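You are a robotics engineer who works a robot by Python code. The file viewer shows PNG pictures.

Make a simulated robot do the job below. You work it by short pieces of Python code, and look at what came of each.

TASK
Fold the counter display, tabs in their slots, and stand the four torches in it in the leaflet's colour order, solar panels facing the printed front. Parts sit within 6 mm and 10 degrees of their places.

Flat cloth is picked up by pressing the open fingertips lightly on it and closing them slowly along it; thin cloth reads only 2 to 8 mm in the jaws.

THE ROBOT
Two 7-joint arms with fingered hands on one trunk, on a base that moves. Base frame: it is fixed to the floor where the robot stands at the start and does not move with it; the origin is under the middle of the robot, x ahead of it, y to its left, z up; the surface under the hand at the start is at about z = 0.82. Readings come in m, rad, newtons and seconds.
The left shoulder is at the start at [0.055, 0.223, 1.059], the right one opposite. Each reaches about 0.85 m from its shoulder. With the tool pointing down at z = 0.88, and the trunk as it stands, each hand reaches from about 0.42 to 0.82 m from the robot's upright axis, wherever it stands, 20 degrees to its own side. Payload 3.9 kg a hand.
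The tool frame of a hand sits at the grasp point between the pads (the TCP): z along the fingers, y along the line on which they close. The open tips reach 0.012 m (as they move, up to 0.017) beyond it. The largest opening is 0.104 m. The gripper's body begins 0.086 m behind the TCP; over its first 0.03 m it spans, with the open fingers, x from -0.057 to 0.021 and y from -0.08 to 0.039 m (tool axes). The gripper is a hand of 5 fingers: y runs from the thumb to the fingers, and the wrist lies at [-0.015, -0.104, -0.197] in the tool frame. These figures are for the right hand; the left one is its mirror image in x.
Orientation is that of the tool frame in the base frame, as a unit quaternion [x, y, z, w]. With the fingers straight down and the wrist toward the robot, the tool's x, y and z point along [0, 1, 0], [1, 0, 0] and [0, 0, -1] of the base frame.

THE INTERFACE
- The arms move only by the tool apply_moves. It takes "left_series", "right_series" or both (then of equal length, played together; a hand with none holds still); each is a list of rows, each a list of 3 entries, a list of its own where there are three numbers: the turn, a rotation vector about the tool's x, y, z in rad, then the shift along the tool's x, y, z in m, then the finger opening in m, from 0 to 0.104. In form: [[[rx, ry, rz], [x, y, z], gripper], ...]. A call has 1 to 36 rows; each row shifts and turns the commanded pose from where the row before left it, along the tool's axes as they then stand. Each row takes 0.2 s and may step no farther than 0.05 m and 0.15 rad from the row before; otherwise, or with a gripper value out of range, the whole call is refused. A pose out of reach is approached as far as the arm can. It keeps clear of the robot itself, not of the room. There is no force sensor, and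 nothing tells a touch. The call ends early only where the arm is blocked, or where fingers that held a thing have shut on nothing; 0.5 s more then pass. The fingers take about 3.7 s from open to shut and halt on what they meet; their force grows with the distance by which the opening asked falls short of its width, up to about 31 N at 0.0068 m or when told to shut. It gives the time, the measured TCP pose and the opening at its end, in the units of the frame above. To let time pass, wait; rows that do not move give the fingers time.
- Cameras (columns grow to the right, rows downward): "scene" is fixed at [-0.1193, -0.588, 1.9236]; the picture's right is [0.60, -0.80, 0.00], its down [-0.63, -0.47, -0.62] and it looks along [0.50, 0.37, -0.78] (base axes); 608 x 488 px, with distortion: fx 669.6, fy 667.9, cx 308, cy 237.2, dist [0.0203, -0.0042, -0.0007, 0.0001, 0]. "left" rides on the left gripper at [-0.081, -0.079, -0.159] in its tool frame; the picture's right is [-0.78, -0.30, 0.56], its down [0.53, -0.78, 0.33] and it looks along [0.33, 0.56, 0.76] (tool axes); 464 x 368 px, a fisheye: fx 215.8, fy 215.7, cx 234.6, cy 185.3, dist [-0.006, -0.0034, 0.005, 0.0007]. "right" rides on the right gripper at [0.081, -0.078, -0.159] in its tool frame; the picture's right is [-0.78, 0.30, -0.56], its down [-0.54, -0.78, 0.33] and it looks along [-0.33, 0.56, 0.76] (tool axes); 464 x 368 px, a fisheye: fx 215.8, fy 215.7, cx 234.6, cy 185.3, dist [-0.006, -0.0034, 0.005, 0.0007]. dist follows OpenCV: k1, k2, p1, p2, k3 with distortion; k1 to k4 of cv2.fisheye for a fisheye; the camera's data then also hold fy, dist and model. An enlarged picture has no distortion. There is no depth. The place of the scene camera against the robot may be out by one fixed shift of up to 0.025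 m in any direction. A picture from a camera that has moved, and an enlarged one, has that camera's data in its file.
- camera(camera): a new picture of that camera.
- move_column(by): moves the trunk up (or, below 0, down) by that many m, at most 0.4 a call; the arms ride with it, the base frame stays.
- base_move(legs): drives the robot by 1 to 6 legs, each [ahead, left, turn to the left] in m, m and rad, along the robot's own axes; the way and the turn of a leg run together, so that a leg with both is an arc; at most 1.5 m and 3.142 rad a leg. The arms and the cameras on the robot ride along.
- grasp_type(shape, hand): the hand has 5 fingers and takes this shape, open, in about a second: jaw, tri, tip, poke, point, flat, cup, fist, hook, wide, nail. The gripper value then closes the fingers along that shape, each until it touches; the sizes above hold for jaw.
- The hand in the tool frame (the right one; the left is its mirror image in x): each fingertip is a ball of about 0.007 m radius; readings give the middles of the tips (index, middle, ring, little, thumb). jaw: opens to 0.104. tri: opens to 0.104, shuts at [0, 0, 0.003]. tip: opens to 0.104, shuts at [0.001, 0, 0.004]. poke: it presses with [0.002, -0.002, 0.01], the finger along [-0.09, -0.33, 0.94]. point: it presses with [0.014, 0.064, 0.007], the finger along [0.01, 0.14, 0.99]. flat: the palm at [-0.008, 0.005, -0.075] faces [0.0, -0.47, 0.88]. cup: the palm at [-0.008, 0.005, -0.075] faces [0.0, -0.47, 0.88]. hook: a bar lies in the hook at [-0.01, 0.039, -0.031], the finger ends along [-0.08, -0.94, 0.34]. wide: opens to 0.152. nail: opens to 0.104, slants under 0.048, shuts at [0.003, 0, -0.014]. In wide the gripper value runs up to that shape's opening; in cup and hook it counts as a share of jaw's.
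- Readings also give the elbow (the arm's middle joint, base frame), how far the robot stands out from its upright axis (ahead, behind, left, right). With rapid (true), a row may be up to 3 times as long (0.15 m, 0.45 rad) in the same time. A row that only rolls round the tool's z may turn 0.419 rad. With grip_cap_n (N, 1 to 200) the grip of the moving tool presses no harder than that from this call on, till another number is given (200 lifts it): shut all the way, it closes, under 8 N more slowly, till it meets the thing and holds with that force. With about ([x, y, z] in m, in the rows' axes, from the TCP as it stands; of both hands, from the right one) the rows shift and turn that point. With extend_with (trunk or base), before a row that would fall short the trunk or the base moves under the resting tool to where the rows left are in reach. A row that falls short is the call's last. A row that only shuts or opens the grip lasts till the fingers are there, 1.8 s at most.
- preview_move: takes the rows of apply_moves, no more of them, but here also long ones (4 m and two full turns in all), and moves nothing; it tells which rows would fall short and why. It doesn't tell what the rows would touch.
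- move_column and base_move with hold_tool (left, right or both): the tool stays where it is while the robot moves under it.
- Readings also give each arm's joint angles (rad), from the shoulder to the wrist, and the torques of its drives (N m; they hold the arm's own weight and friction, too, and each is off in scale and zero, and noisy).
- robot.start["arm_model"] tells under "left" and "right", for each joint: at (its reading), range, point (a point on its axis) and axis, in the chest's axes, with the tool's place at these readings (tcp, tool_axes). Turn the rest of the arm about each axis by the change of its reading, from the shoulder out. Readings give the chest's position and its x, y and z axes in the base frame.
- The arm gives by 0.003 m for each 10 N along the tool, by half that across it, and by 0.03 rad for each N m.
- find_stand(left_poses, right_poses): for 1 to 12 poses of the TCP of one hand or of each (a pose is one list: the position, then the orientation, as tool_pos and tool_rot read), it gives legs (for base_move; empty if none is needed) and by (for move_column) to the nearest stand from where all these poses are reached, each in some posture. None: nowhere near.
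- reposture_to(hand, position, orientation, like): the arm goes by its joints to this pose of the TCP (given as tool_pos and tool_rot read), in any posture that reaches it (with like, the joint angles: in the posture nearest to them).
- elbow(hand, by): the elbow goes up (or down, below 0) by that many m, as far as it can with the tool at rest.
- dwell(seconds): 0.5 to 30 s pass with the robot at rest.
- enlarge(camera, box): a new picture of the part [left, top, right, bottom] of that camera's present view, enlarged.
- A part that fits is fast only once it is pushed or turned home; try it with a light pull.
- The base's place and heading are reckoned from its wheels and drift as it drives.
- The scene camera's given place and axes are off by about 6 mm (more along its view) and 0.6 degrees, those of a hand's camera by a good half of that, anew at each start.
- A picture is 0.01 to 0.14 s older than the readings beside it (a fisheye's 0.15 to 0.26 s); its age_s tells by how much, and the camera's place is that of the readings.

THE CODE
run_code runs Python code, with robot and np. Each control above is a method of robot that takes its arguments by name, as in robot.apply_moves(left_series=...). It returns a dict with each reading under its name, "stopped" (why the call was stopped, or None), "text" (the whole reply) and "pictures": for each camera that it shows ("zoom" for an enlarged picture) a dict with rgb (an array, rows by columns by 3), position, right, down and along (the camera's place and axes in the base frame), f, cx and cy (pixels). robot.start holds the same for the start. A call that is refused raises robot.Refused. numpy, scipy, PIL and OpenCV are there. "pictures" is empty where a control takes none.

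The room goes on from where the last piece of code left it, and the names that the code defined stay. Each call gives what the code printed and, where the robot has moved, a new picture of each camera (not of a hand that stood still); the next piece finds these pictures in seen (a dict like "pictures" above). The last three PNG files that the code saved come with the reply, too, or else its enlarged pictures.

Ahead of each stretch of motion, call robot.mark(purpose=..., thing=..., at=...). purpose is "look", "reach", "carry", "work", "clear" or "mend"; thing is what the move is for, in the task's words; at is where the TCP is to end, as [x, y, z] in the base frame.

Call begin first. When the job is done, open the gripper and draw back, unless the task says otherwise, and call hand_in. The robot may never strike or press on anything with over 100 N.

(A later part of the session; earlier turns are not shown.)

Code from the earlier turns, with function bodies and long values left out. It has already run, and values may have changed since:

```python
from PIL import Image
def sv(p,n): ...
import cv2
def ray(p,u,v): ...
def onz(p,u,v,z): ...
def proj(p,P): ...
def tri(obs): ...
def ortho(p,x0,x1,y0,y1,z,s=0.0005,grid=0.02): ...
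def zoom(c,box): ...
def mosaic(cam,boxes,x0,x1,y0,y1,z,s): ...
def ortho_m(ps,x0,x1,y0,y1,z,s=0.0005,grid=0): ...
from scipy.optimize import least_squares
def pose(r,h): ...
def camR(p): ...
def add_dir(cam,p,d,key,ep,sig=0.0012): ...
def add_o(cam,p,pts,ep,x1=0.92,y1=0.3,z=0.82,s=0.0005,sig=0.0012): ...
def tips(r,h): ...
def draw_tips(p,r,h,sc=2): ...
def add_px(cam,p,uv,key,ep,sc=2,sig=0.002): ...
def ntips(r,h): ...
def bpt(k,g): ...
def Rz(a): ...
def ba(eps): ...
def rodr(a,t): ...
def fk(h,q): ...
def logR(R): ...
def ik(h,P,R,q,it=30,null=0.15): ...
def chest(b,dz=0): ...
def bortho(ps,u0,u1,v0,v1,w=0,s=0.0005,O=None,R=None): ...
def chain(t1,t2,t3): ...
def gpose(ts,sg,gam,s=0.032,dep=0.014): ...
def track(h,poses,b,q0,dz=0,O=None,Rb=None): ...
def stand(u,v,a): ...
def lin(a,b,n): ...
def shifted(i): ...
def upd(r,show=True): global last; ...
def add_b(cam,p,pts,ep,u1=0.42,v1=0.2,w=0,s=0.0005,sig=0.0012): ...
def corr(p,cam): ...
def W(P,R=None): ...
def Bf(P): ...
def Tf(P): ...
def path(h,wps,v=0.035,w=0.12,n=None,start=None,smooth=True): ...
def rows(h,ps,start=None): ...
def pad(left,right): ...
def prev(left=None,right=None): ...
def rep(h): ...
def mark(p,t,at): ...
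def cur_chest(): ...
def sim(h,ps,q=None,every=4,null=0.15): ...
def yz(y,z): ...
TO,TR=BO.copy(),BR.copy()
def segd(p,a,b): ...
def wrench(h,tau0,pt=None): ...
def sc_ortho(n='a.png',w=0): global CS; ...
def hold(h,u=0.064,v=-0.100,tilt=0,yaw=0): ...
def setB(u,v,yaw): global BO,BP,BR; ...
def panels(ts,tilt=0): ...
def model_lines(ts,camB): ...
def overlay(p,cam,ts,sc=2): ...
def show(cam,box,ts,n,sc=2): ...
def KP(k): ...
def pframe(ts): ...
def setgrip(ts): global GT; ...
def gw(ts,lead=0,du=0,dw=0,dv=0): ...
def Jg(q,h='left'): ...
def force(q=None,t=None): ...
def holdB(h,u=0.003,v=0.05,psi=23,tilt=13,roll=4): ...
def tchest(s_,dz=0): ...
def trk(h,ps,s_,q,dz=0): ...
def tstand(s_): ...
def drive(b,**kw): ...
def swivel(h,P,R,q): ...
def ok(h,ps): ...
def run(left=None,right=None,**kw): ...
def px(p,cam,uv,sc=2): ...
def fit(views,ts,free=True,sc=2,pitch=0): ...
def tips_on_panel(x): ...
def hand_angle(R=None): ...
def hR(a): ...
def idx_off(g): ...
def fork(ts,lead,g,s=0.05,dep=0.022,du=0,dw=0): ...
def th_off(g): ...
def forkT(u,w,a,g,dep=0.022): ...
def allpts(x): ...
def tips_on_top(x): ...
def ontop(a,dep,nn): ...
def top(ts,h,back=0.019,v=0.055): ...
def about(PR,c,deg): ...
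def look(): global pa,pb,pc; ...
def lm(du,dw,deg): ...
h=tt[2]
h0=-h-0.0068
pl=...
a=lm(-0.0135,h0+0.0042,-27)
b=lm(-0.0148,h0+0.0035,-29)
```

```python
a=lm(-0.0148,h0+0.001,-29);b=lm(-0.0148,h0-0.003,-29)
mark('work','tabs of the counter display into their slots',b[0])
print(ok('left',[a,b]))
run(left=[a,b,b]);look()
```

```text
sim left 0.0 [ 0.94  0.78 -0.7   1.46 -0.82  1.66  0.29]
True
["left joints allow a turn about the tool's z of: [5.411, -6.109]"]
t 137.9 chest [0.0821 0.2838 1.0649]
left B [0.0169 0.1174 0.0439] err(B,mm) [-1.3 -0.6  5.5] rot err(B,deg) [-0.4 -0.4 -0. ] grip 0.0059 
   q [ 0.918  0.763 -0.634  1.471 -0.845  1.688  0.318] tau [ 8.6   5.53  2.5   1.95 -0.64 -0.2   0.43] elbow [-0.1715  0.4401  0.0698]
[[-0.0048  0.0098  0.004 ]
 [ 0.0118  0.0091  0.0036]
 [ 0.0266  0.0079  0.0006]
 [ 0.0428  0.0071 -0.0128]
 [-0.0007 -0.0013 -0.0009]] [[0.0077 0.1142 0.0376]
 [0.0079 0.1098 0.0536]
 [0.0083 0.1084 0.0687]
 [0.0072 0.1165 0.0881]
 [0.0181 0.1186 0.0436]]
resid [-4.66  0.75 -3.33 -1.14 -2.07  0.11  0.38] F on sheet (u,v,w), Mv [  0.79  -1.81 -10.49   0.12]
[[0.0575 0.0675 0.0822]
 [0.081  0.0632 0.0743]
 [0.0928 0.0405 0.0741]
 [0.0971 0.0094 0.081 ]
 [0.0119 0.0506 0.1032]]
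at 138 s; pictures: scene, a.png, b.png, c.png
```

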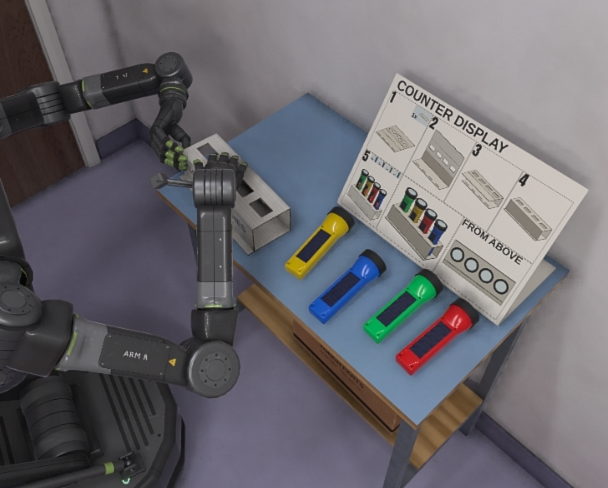

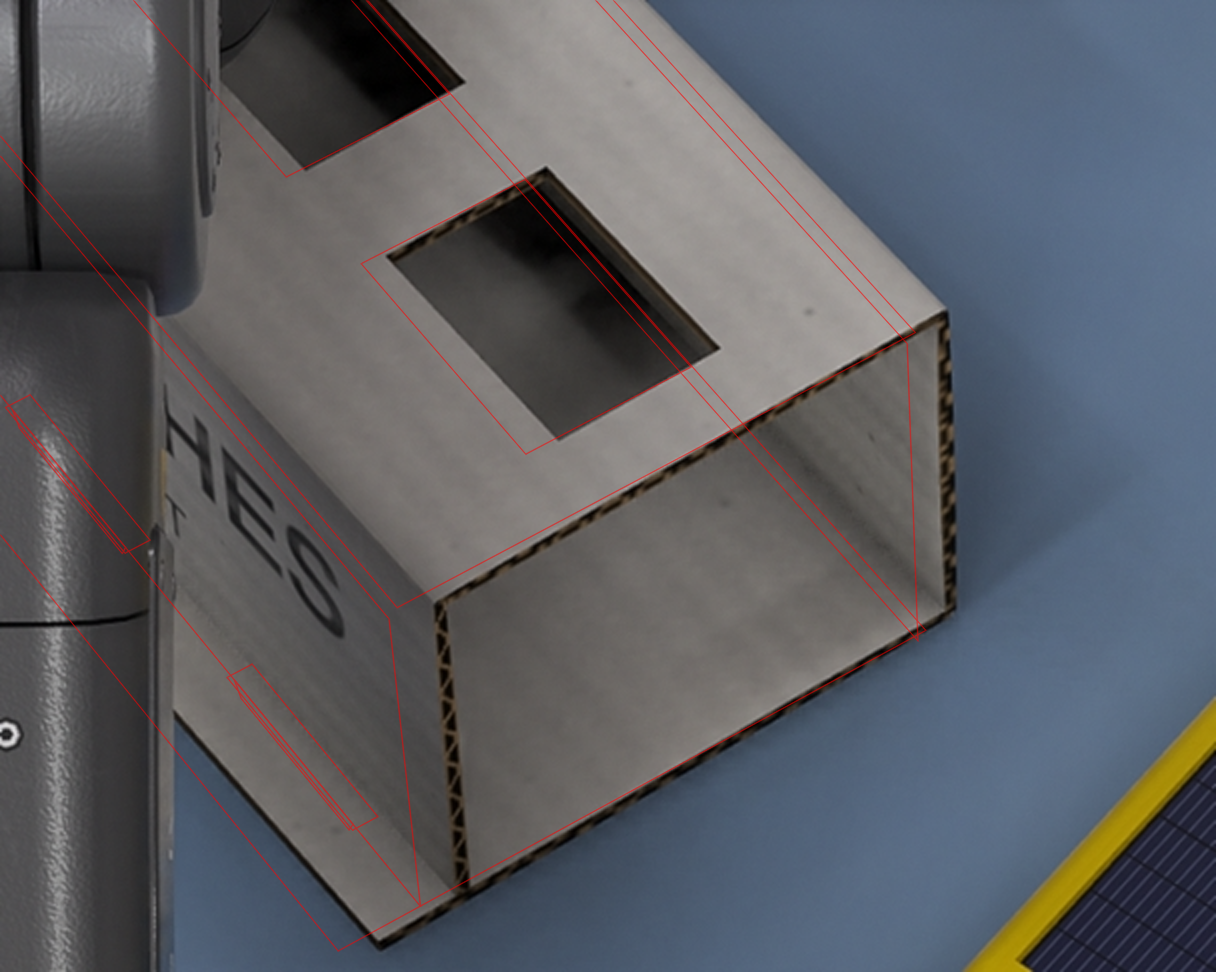

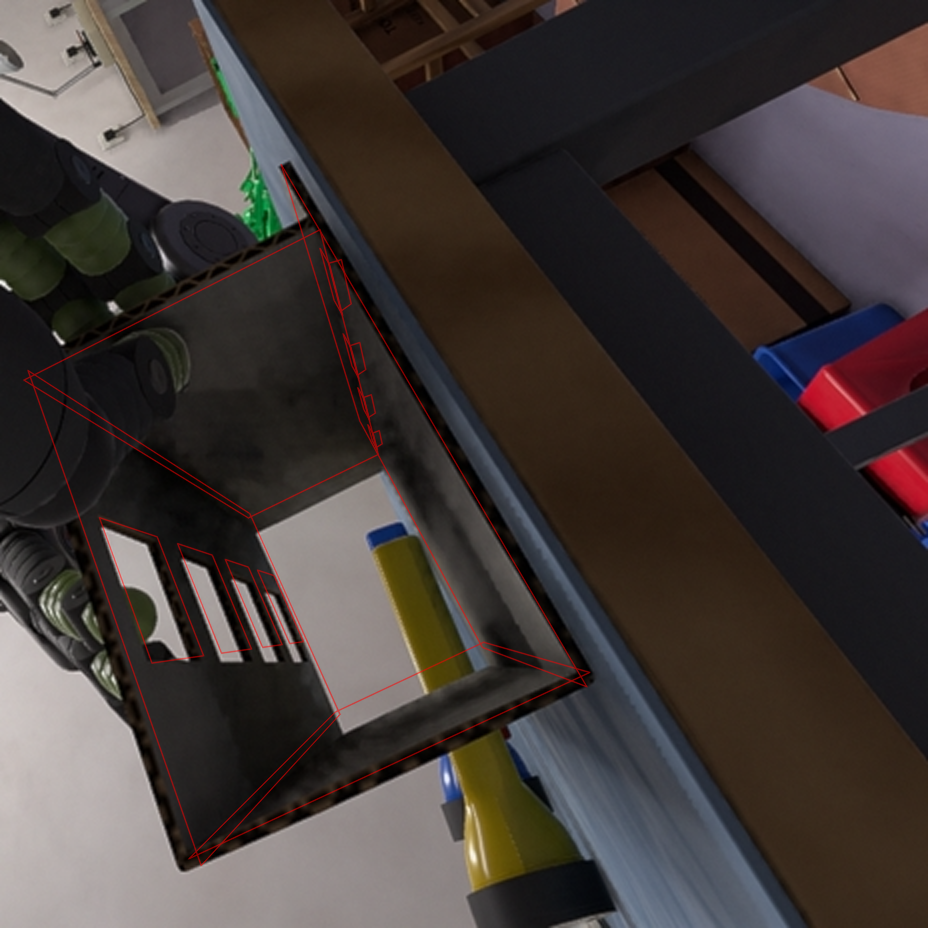

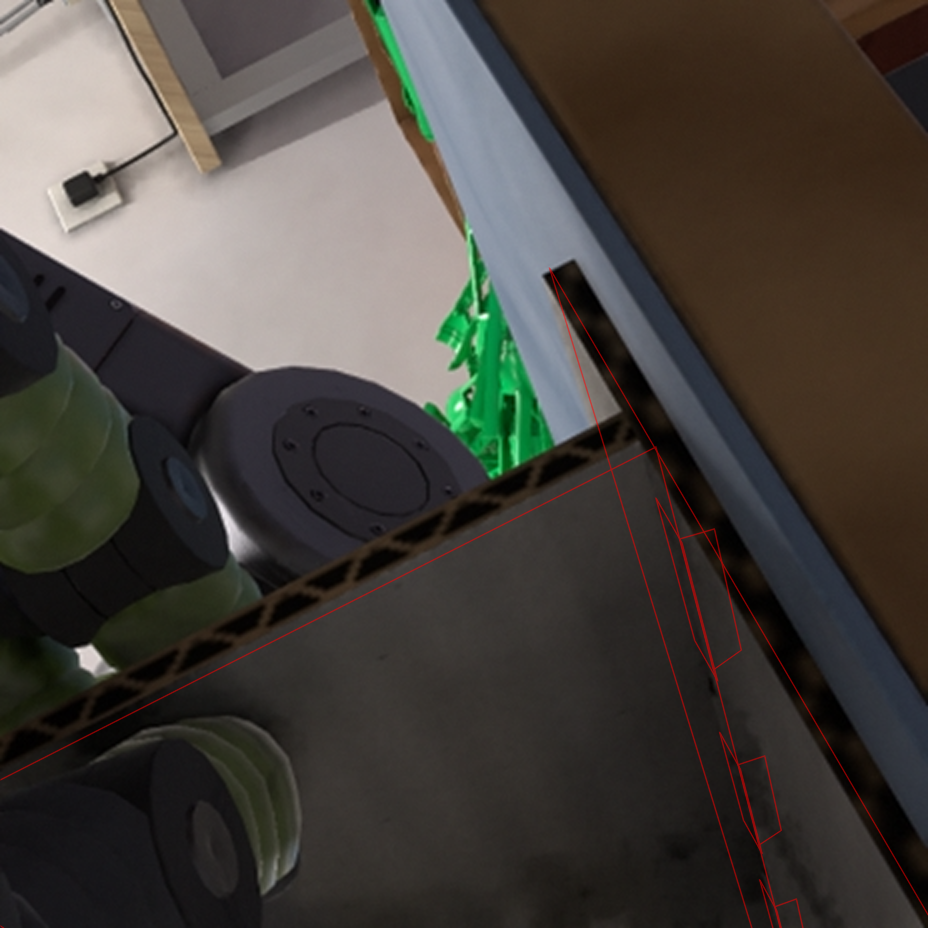

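```python
a=lm(-0.0155,h0+0.002,-29);b=lm(-0.0155,h0+0.0065,-29)
mark('work','light pull on the tabs of the counter display',b[0])
print(ok('left',[a,b]))
run(left=[a,b]);look()
```

```text
sim left 0.0 [ 0.96  0.78 -0.7   1.47 -0.81  1.66  0.31]
True
["left joints allow a turn about the tool's z of: [5.411, -6.109]"]
t 138.8 chest [0.0829 0.2822 1.065 ]
left B [0.0164 0.1184 0.0487] err(B,mm) [-1.1  0.4  0.8] rot err(B,deg) [ 0.2 -0.1 -0. ] grip 0.0059 
   q [ 0.922  0.77  -0.632  1.489 -0.843  1.682  0.339] tau [13.17  5.19  6.34  3.97  2.07 -0.38  0.01] elbow [-0.1678  0.4422  0.0717]
[[-0.0044  0.0112  0.0039]
 [ 0.0118  0.0091  0.0036]
 [ 0.0284  0.0069 -0.0005]
 [ 0.0428  0.0071 -0.0128]
 [-0.0016 -0.0023 -0.0007]] [[0.0057 0.1151 0.0427]
 [0.0074 0.1106 0.0584]
 [0.0087 0.1097 0.0755]
 [0.0069 0.117  0.0929]
 [0.0186 0.1198 0.0475]]
resid [-0.03  0.4   0.49  0.94  0.64 -0.05 -0.04] F on sheet (u,v,w), Mv [-0.93 -0.53  2.43  0.06]
[[0.0579 0.0672 0.0821]
 [0.0815 0.0629 0.0747]
 [0.0945 0.0414 0.0759]
 [0.0973 0.0089 0.0809]
 [0.0122 0.0504 0.1031]]
at 139 s; pictures: scene, left, a.png, b.png, c.png
```

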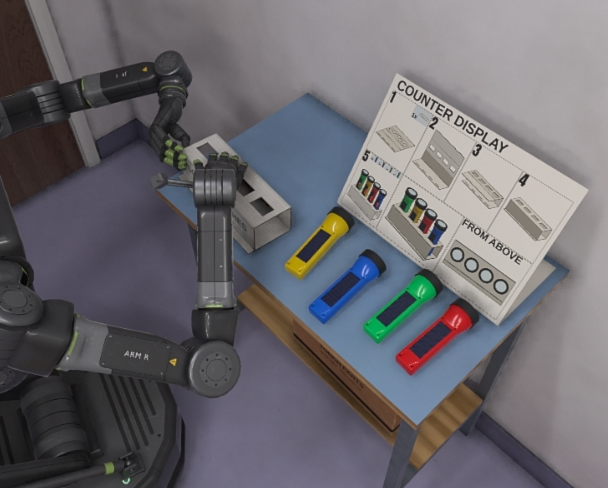

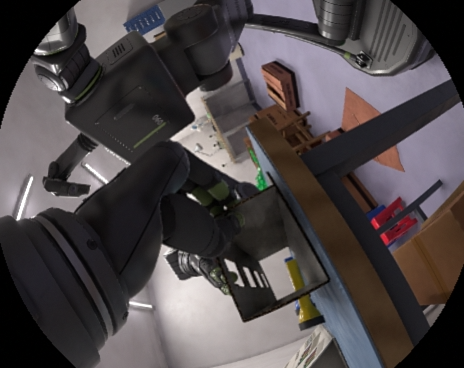

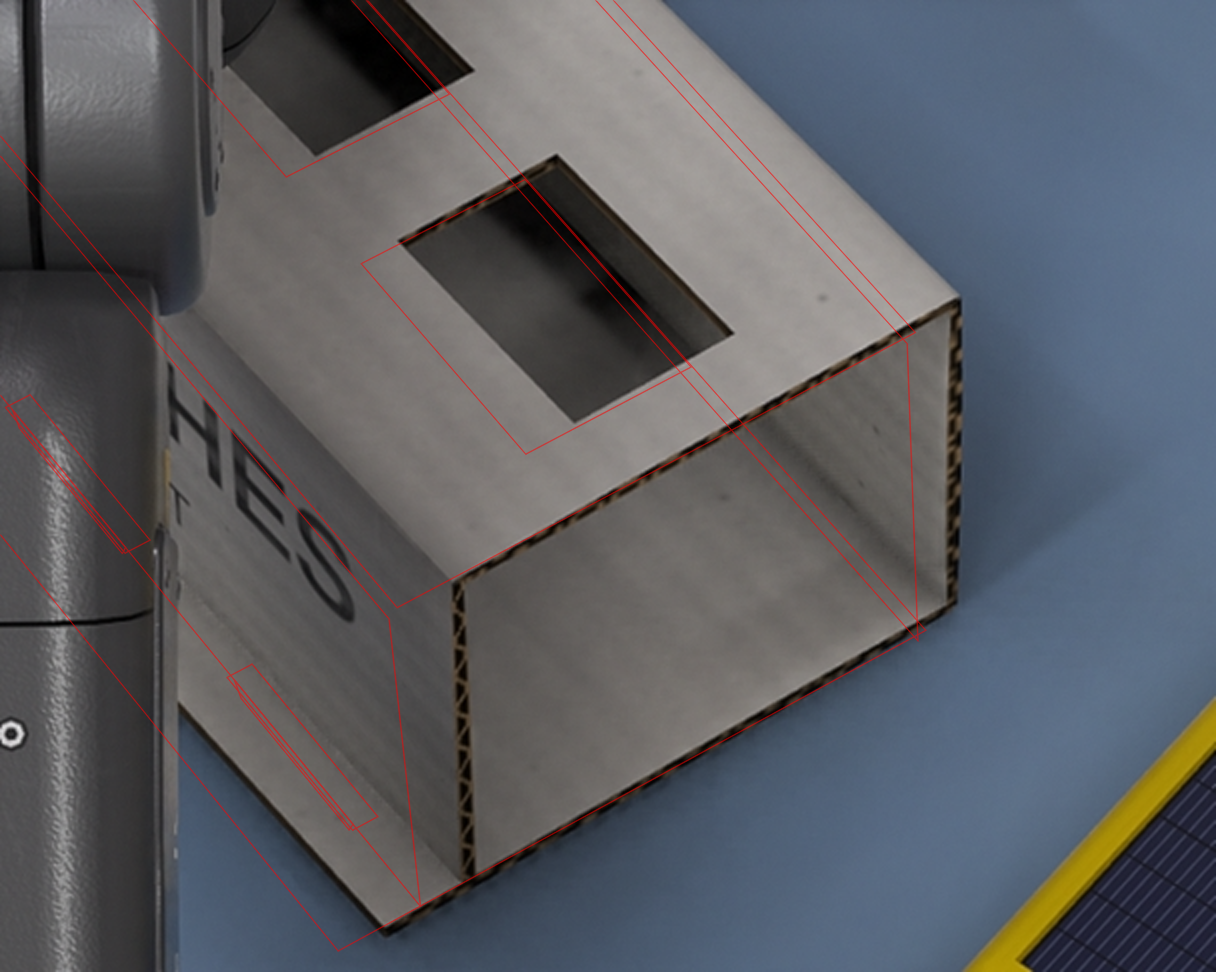

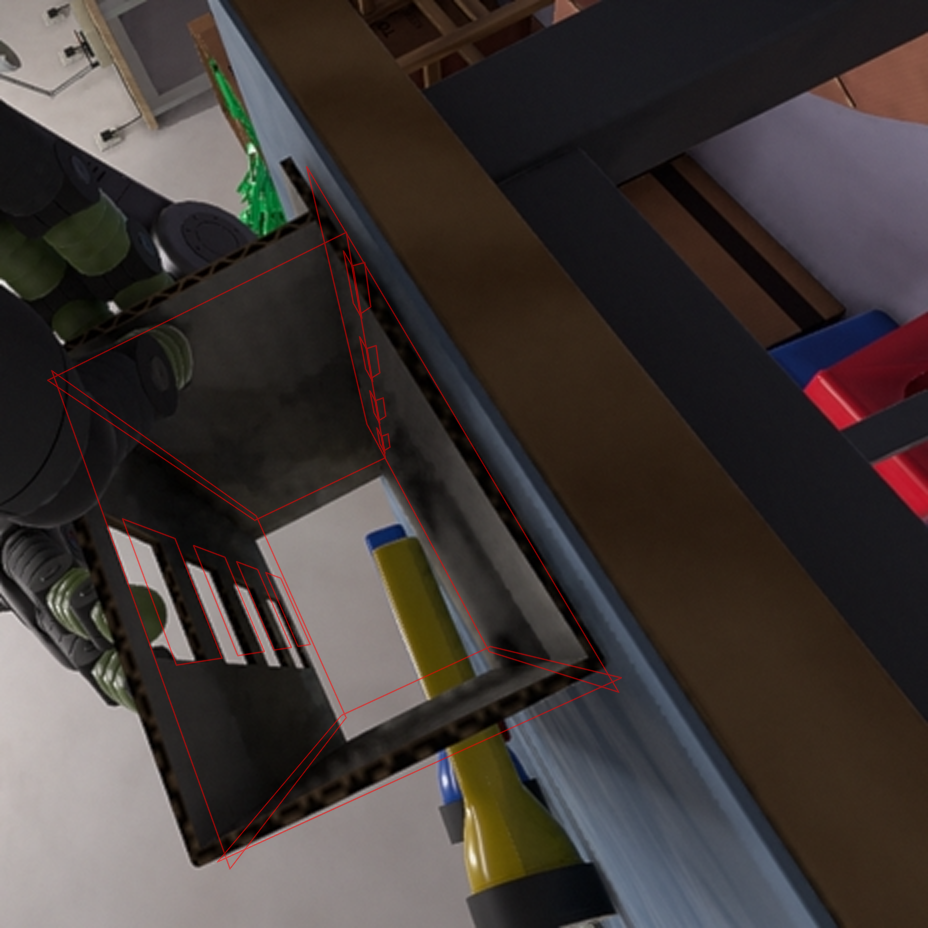

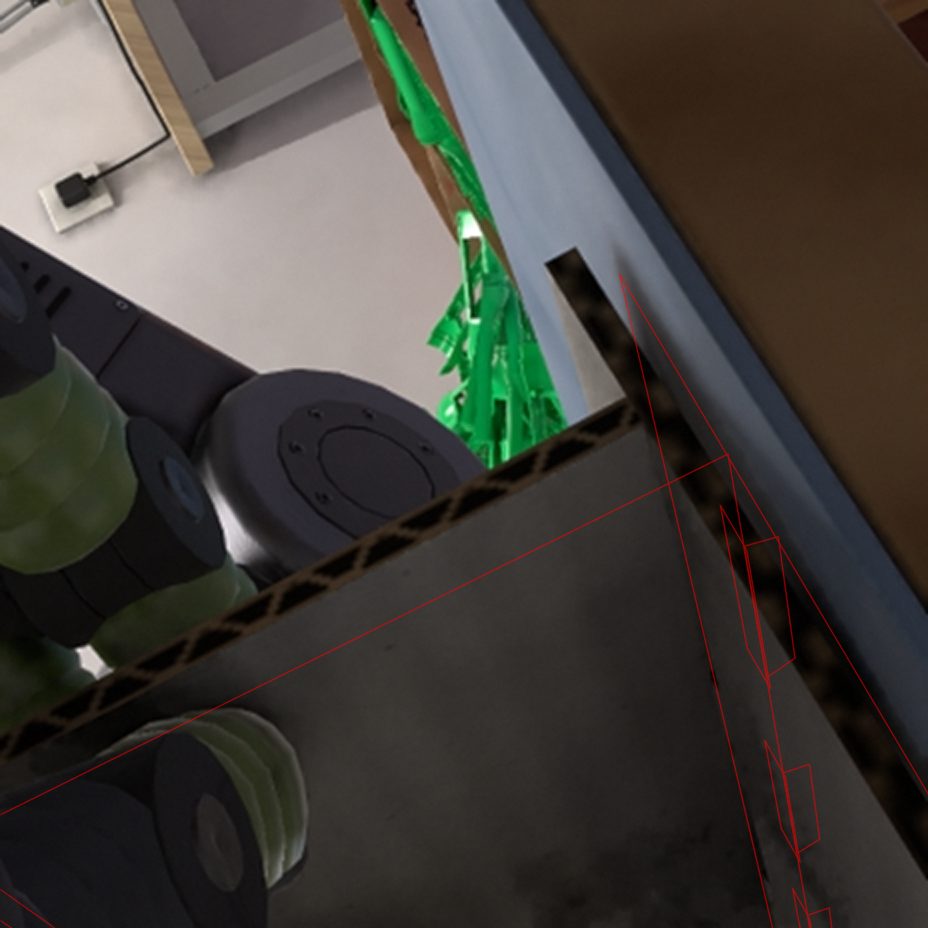

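```python
LY=zoom('left',[265,245,345,335]);Image.fromarray(cv2.resize(LY['rgb'],None,fx=2,fy=2,interpolation=cv2.INTER_CUBIC)).save('a.png')
SY=show('scene',[278,200,388,288],None,'b.png')
RR=show('right',[0,0,464,368],None,'c.png')
```

```text
at 139 s; pictures: a.png, b.png, c.png
```

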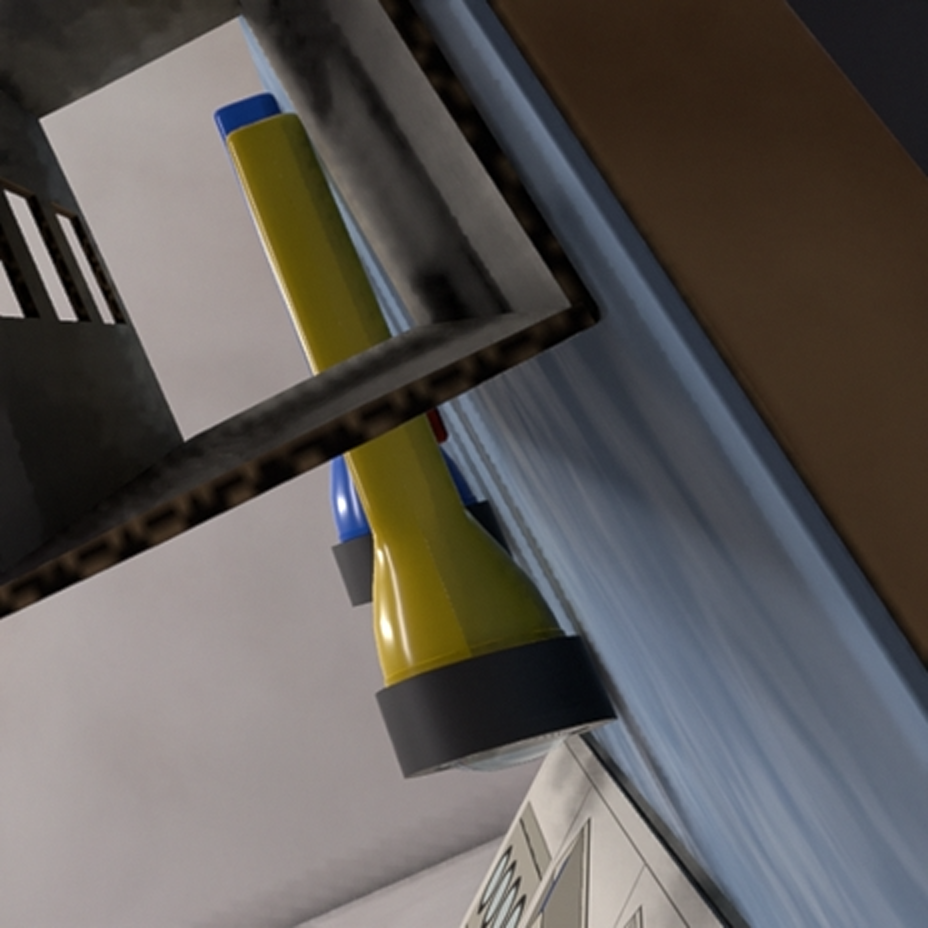

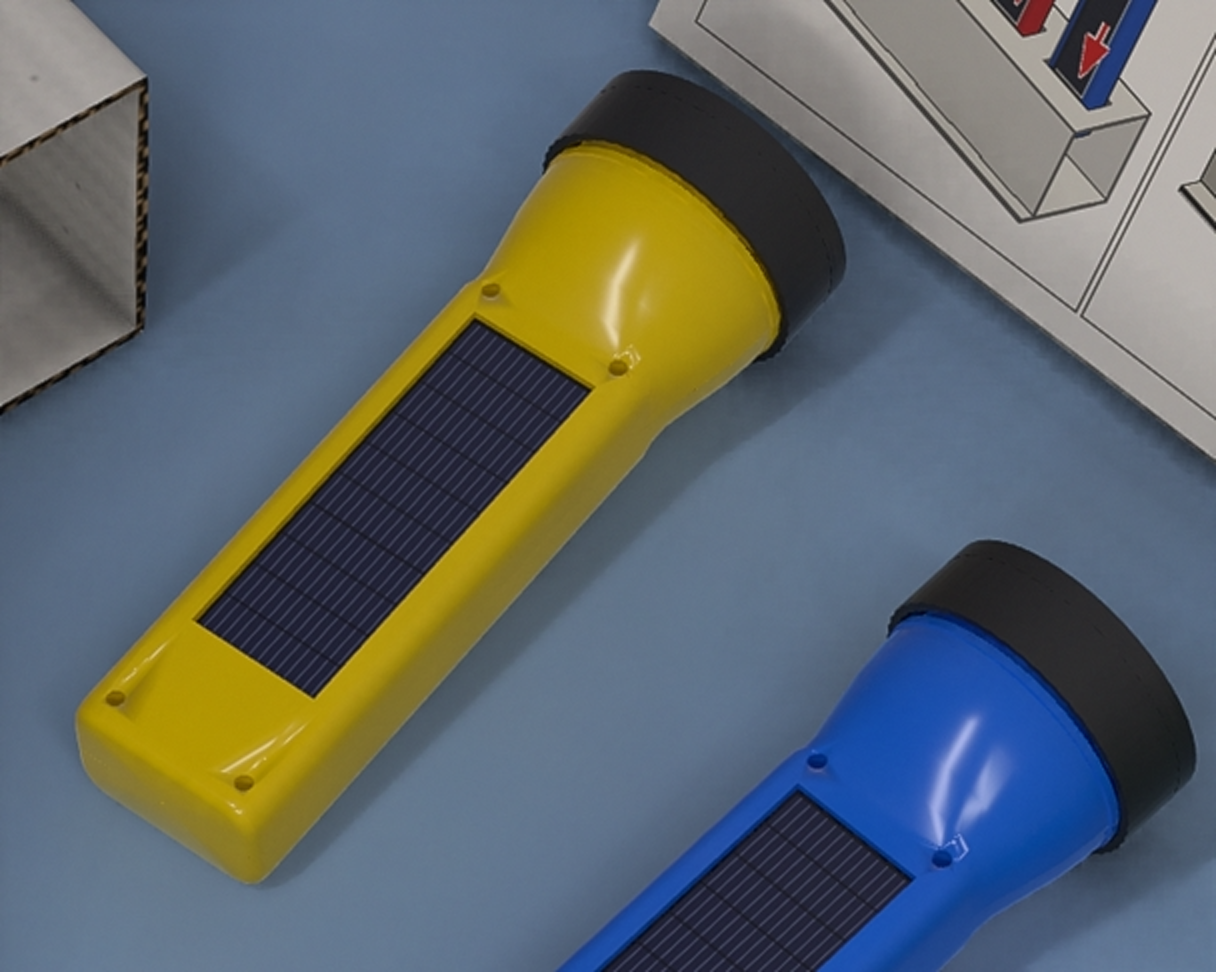

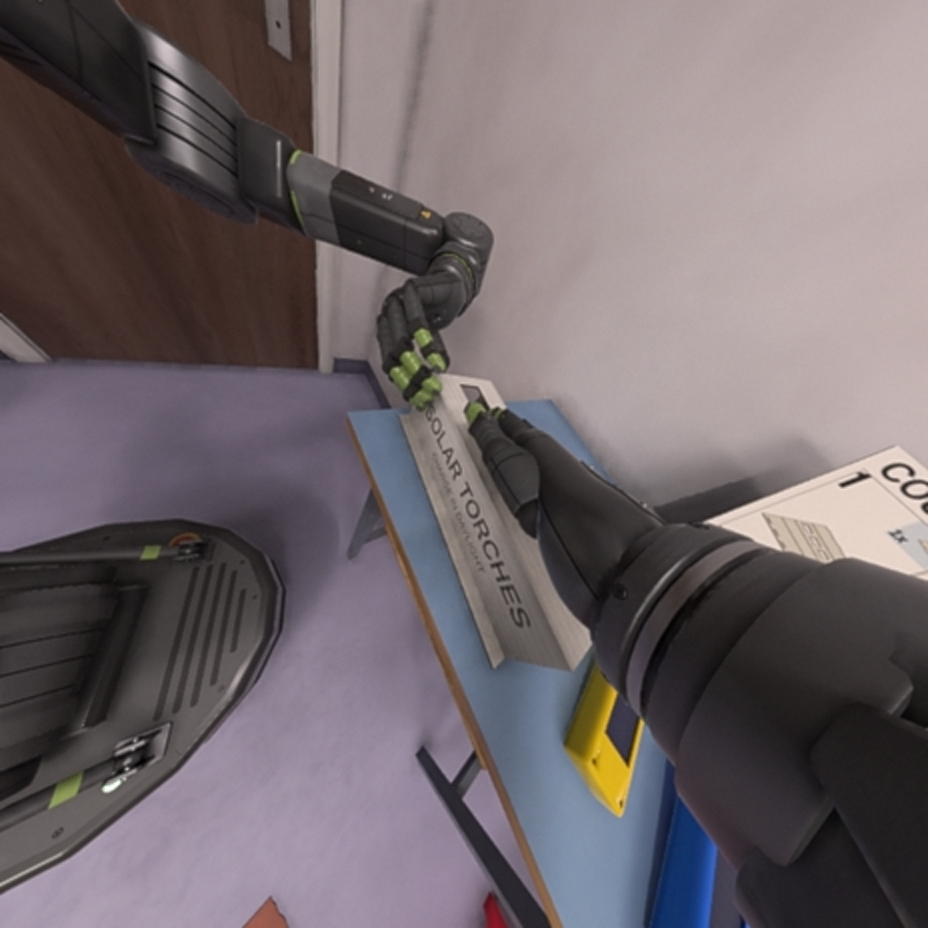

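```python
def hit(p,cam,uv,O,n,sc=2):
    o,d=ray(*px(p,cam,uv,sc));o=Tf(o);d=TR.T@d;return o+d*((np.array(O)-o)@n)/(d@n)
ax=np.array([0.183,0.027,0]);ax/=np.linalg.norm(ax);nn=np.cross([0,0,1],ax);O=np.array([-0.018,-0.232,0])
for k,uv,off in[('tailtop',(227,135),0.016),('tailbot',(299,113),0.016),('top',(315,373),0.016),('bot',(390,337),0.016),('top2',(372,530),0.016),('bot2',(465,508),0.016),('ring tr',(376,692),0),('ring tf',(405,778),0),('ring br',(581,636),0),('ring bf',(617,717),0),('sw',(447,437),0)]:
    X=hit(LY,'left',uv,O+nn*off,nn);print(k,X.round(4),round((X-O)@ax,4))
SB=show('scene',[295,243,400,327],None,'a.png')
SG=show('scene',[350,263,455,347],None,'b.png')
SR=show('scene',[385,294,490,378],None,'c.png')
```

```text
tailtop [-0.012  -0.2149  0.0245] 0.0085
tailbot [-0.0084 -0.2144 -0.0005] 0.012
top [ 0.0619 -0.204   0.033 ] 0.0832
bot [ 0.0616 -0.2041  0.008 ] 0.0828
top2 [ 0.1022 -0.1981  0.0379] 0.1239
bot2 [ 0.1063 -0.1975  0.0119] 0.128
ring tr [ 0.1349 -0.2094  0.0566] 0.1546
ring tf [ 0.153  -0.2068  0.0589] 0.1729
ring br [ 0.1415 -0.2085 -0.    ] 0.1612
ring bf [ 0.1587 -0.2059  0.0019] 0.1786
sw [ 0.0893 -0.2162  0.0065] 0.1085
at 139 s; pictures: a.png, b.png, c.png
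```

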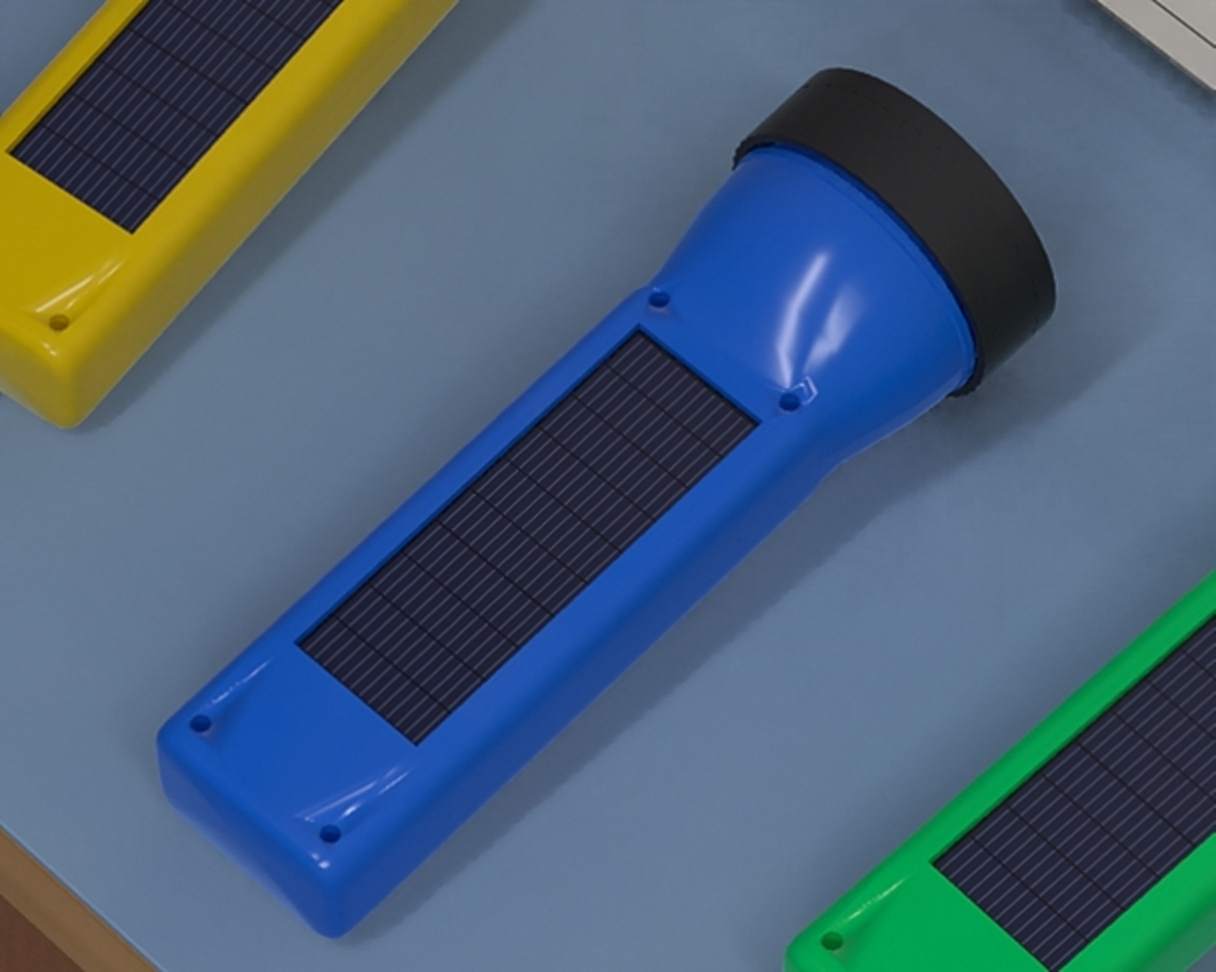

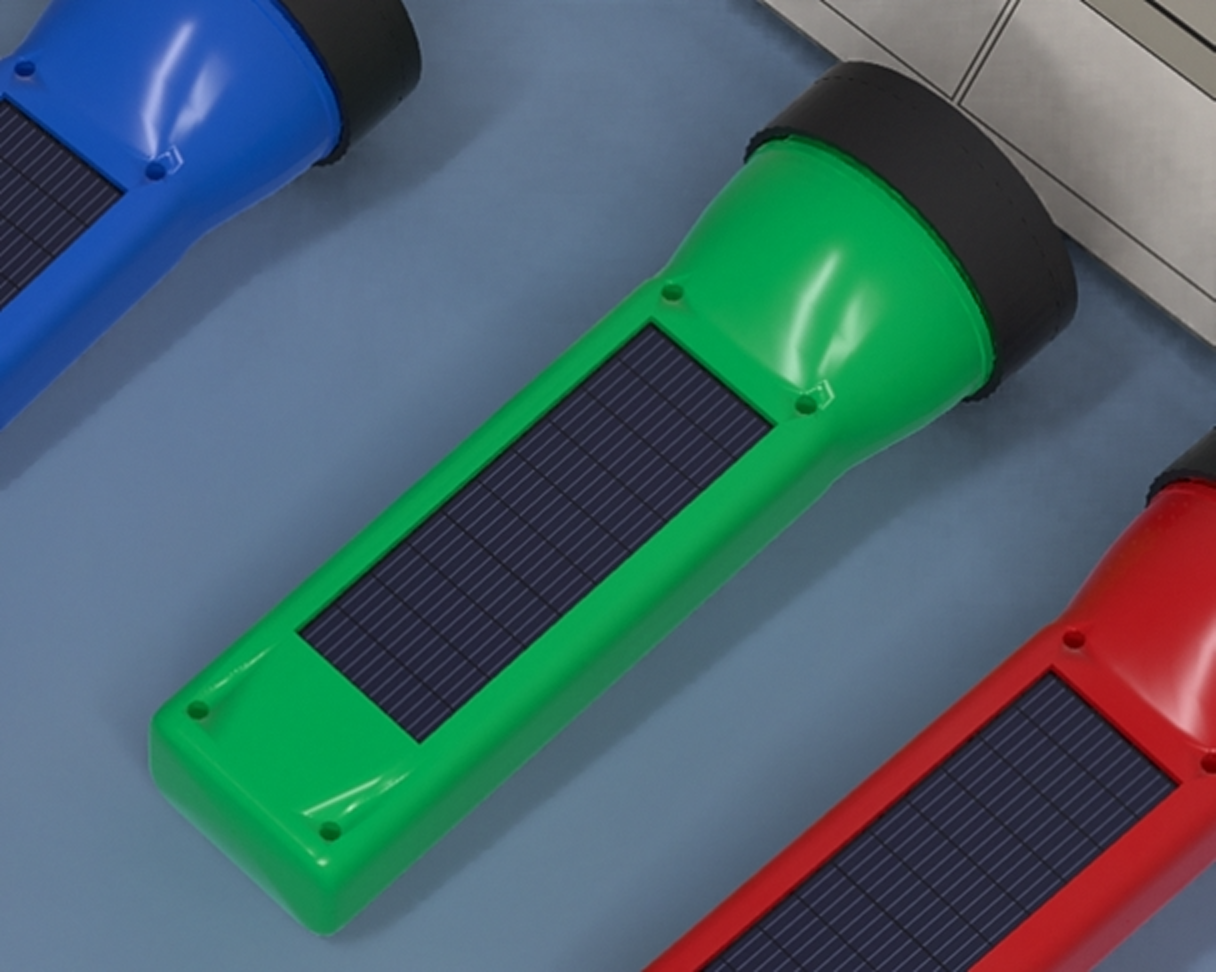

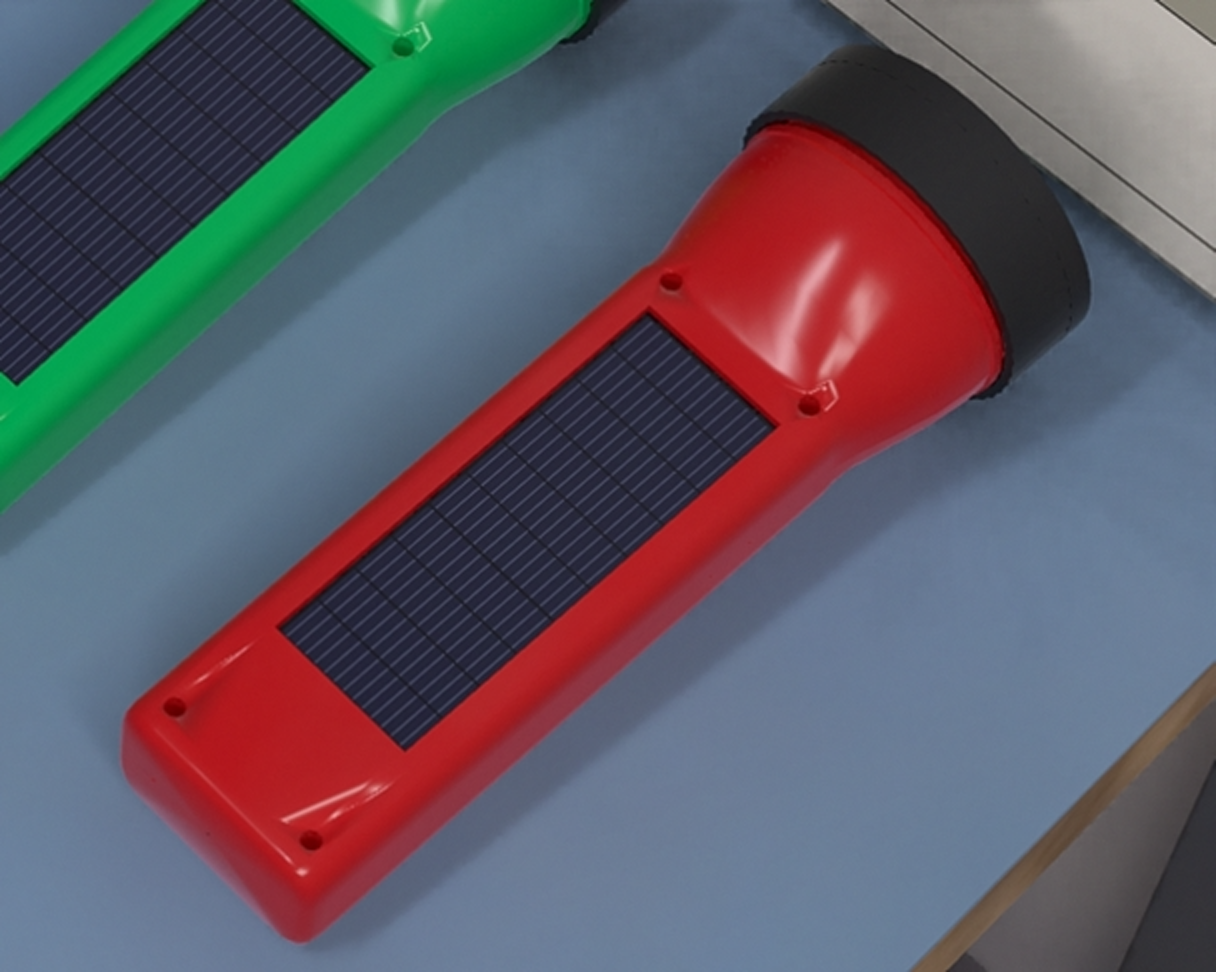

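```python
TK=['pHL','pHR','pTR','pTL','sHL','sHR','sTR','sTL']
obsT={'yellow':(SY,[(477,317),(594,390),(316,698),(196,621),(490,290),(618,368),(244,783),(116,698)]),
'blue':(SB,[(639,327),(760,423),(417,745),(296,644),(659,299),(790,401),(330,833),(200,723)]),
'green':(SG,[(652,320),(775,425),(420,743),(297,632),(672,292),(806,404),(329,831),(198,710)]),
'red':(SR,[(649,311),(779,426),(406,750),(277,628),(671,281),(809,404),(311,840),(175,707)])}
TH=0.0128;TILT=6.1
def tpose(u,v,yaw,tilt=TILT):
    R=Rz(np.radians(yaw))@rodr(np.array([0,1.,0]),-np.radians(tilt));return TO+TR@np.array([u,v,-0.003+TH*np.cos(np.radians(tilt))-0.0002]),TR@R
def tkp(m):
    a0,a1,hw,s0,s1,sw=m
    return np.array([[a1,hw,TH],[a1,-hw,TH],[a0,-hw,TH],[a0,hw,TH],[s1,sw,TH],[s1,-sw,TH],[s0,-sw,TH-0.0007],[s0,sw,TH-0.0007]])
def res(x):
    out=[]
    for i,(k,(p,uv)) in enumerate(obsT.items()):
        O,R=tpose(*x[3*i:3*i+3]);out+=list((((proj(corr(p,'scene'),O+tkp(x[12:])@R.T)+.5)*2-.5)-uv).ravel())
    return np.r_[out,(x[15]-0.007)*1e5]
s=least_squares(res,[-.01,-.232,8,-.045,-.334,2,0,-.43,0,-.01,-.514,-2,.03,.11,.013,.007,.12,.014],x_scale=[.001,.001,1]*4+[.001]*6)
print(s.x[:12].reshape(4,3),s.x[12:],np.sqrt(np.mean(s.fun**2)))
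TP={k:tuple(s.x[3*i:3*i+3]) for i,k in enumerate(obsT)};TM=s.x[12:]
TW=0.0205;RA0,RA1,RR_=0.150,0.168,0.0285
def tlines():
    L=[];r=0.005
    cs=[(sb*(TW-r)+r*np.cos(t),sc*(TH-r)+r*np.sin(t)) for (sb,sc,t0) in[(1,1,0),(-1,1,np.pi/2),(-1,-1,np.pi),(1,-1,1.5*np.pi)] for t in t0+np.linspace(0,np.pi/2,5)];cs.append(cs[0])
    for a in(0,0.06,0.118):L.append([(a,b,c) for b,c in cs])
    for i in(2,7,12,17):L.append([(0,*cs[i]),(0.118,*cs[i])])
    for a in(RA0,RA1):L.append([(a,RR_*np.cos(t),RR_*np.sin(t)) for t in np.linspace(0,2*np.pi,40)])
    k=tkp(TM);L.append([k[0],k[1],k[2],k[3],k[0]]);return [np.array(l) for l in L]
def tover(p,cam,poses,im=None,sc=2,col=(255,255,255)):
    im=cv2.resize(p['rgb'],None,fx=sc,fy=sc,interpolation=cv2.INTER_CUBIC) if im is None else np.ascontiguousarray(im);q=corr(p,cam)
    for O,R in poses:
        for l in tlines():
            X=O+l@R.T
            if ((X-q['position'])@q['along']).min()<0.01:continue
            cv2.polylines(im,[np.round(((proj(q,X)+.5)*sc-.5)*16).astype(np.int32)],False,col,1,cv2.LINE_AA,4)
    return im
ps_=[tpose(*TP[k]) for k in TP]
Image.fromarray(tover(SB,'scene',ps_)).save('a.png');Image.fromarray(tover(LY,'left',ps_[:2])).save('b.png')
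RY=zoom('right',[270,270,350,368]);Image.fromarray(tover(RY,'right',ps_)).save('c.png')
```

```text
[[-0.0083 -0.2249  7.4216]
 [-0.044  -0.3266  0.896 ]
 [-0.0009 -0.4244 -2.0778]
 [-0.0052 -0.5073 -4.0587]] [0.0277 0.1086 0.0136 0.007  0.1148 0.0146] 0.96339117492563
at 139 s; pictures: a.png, b.png, c.png
```

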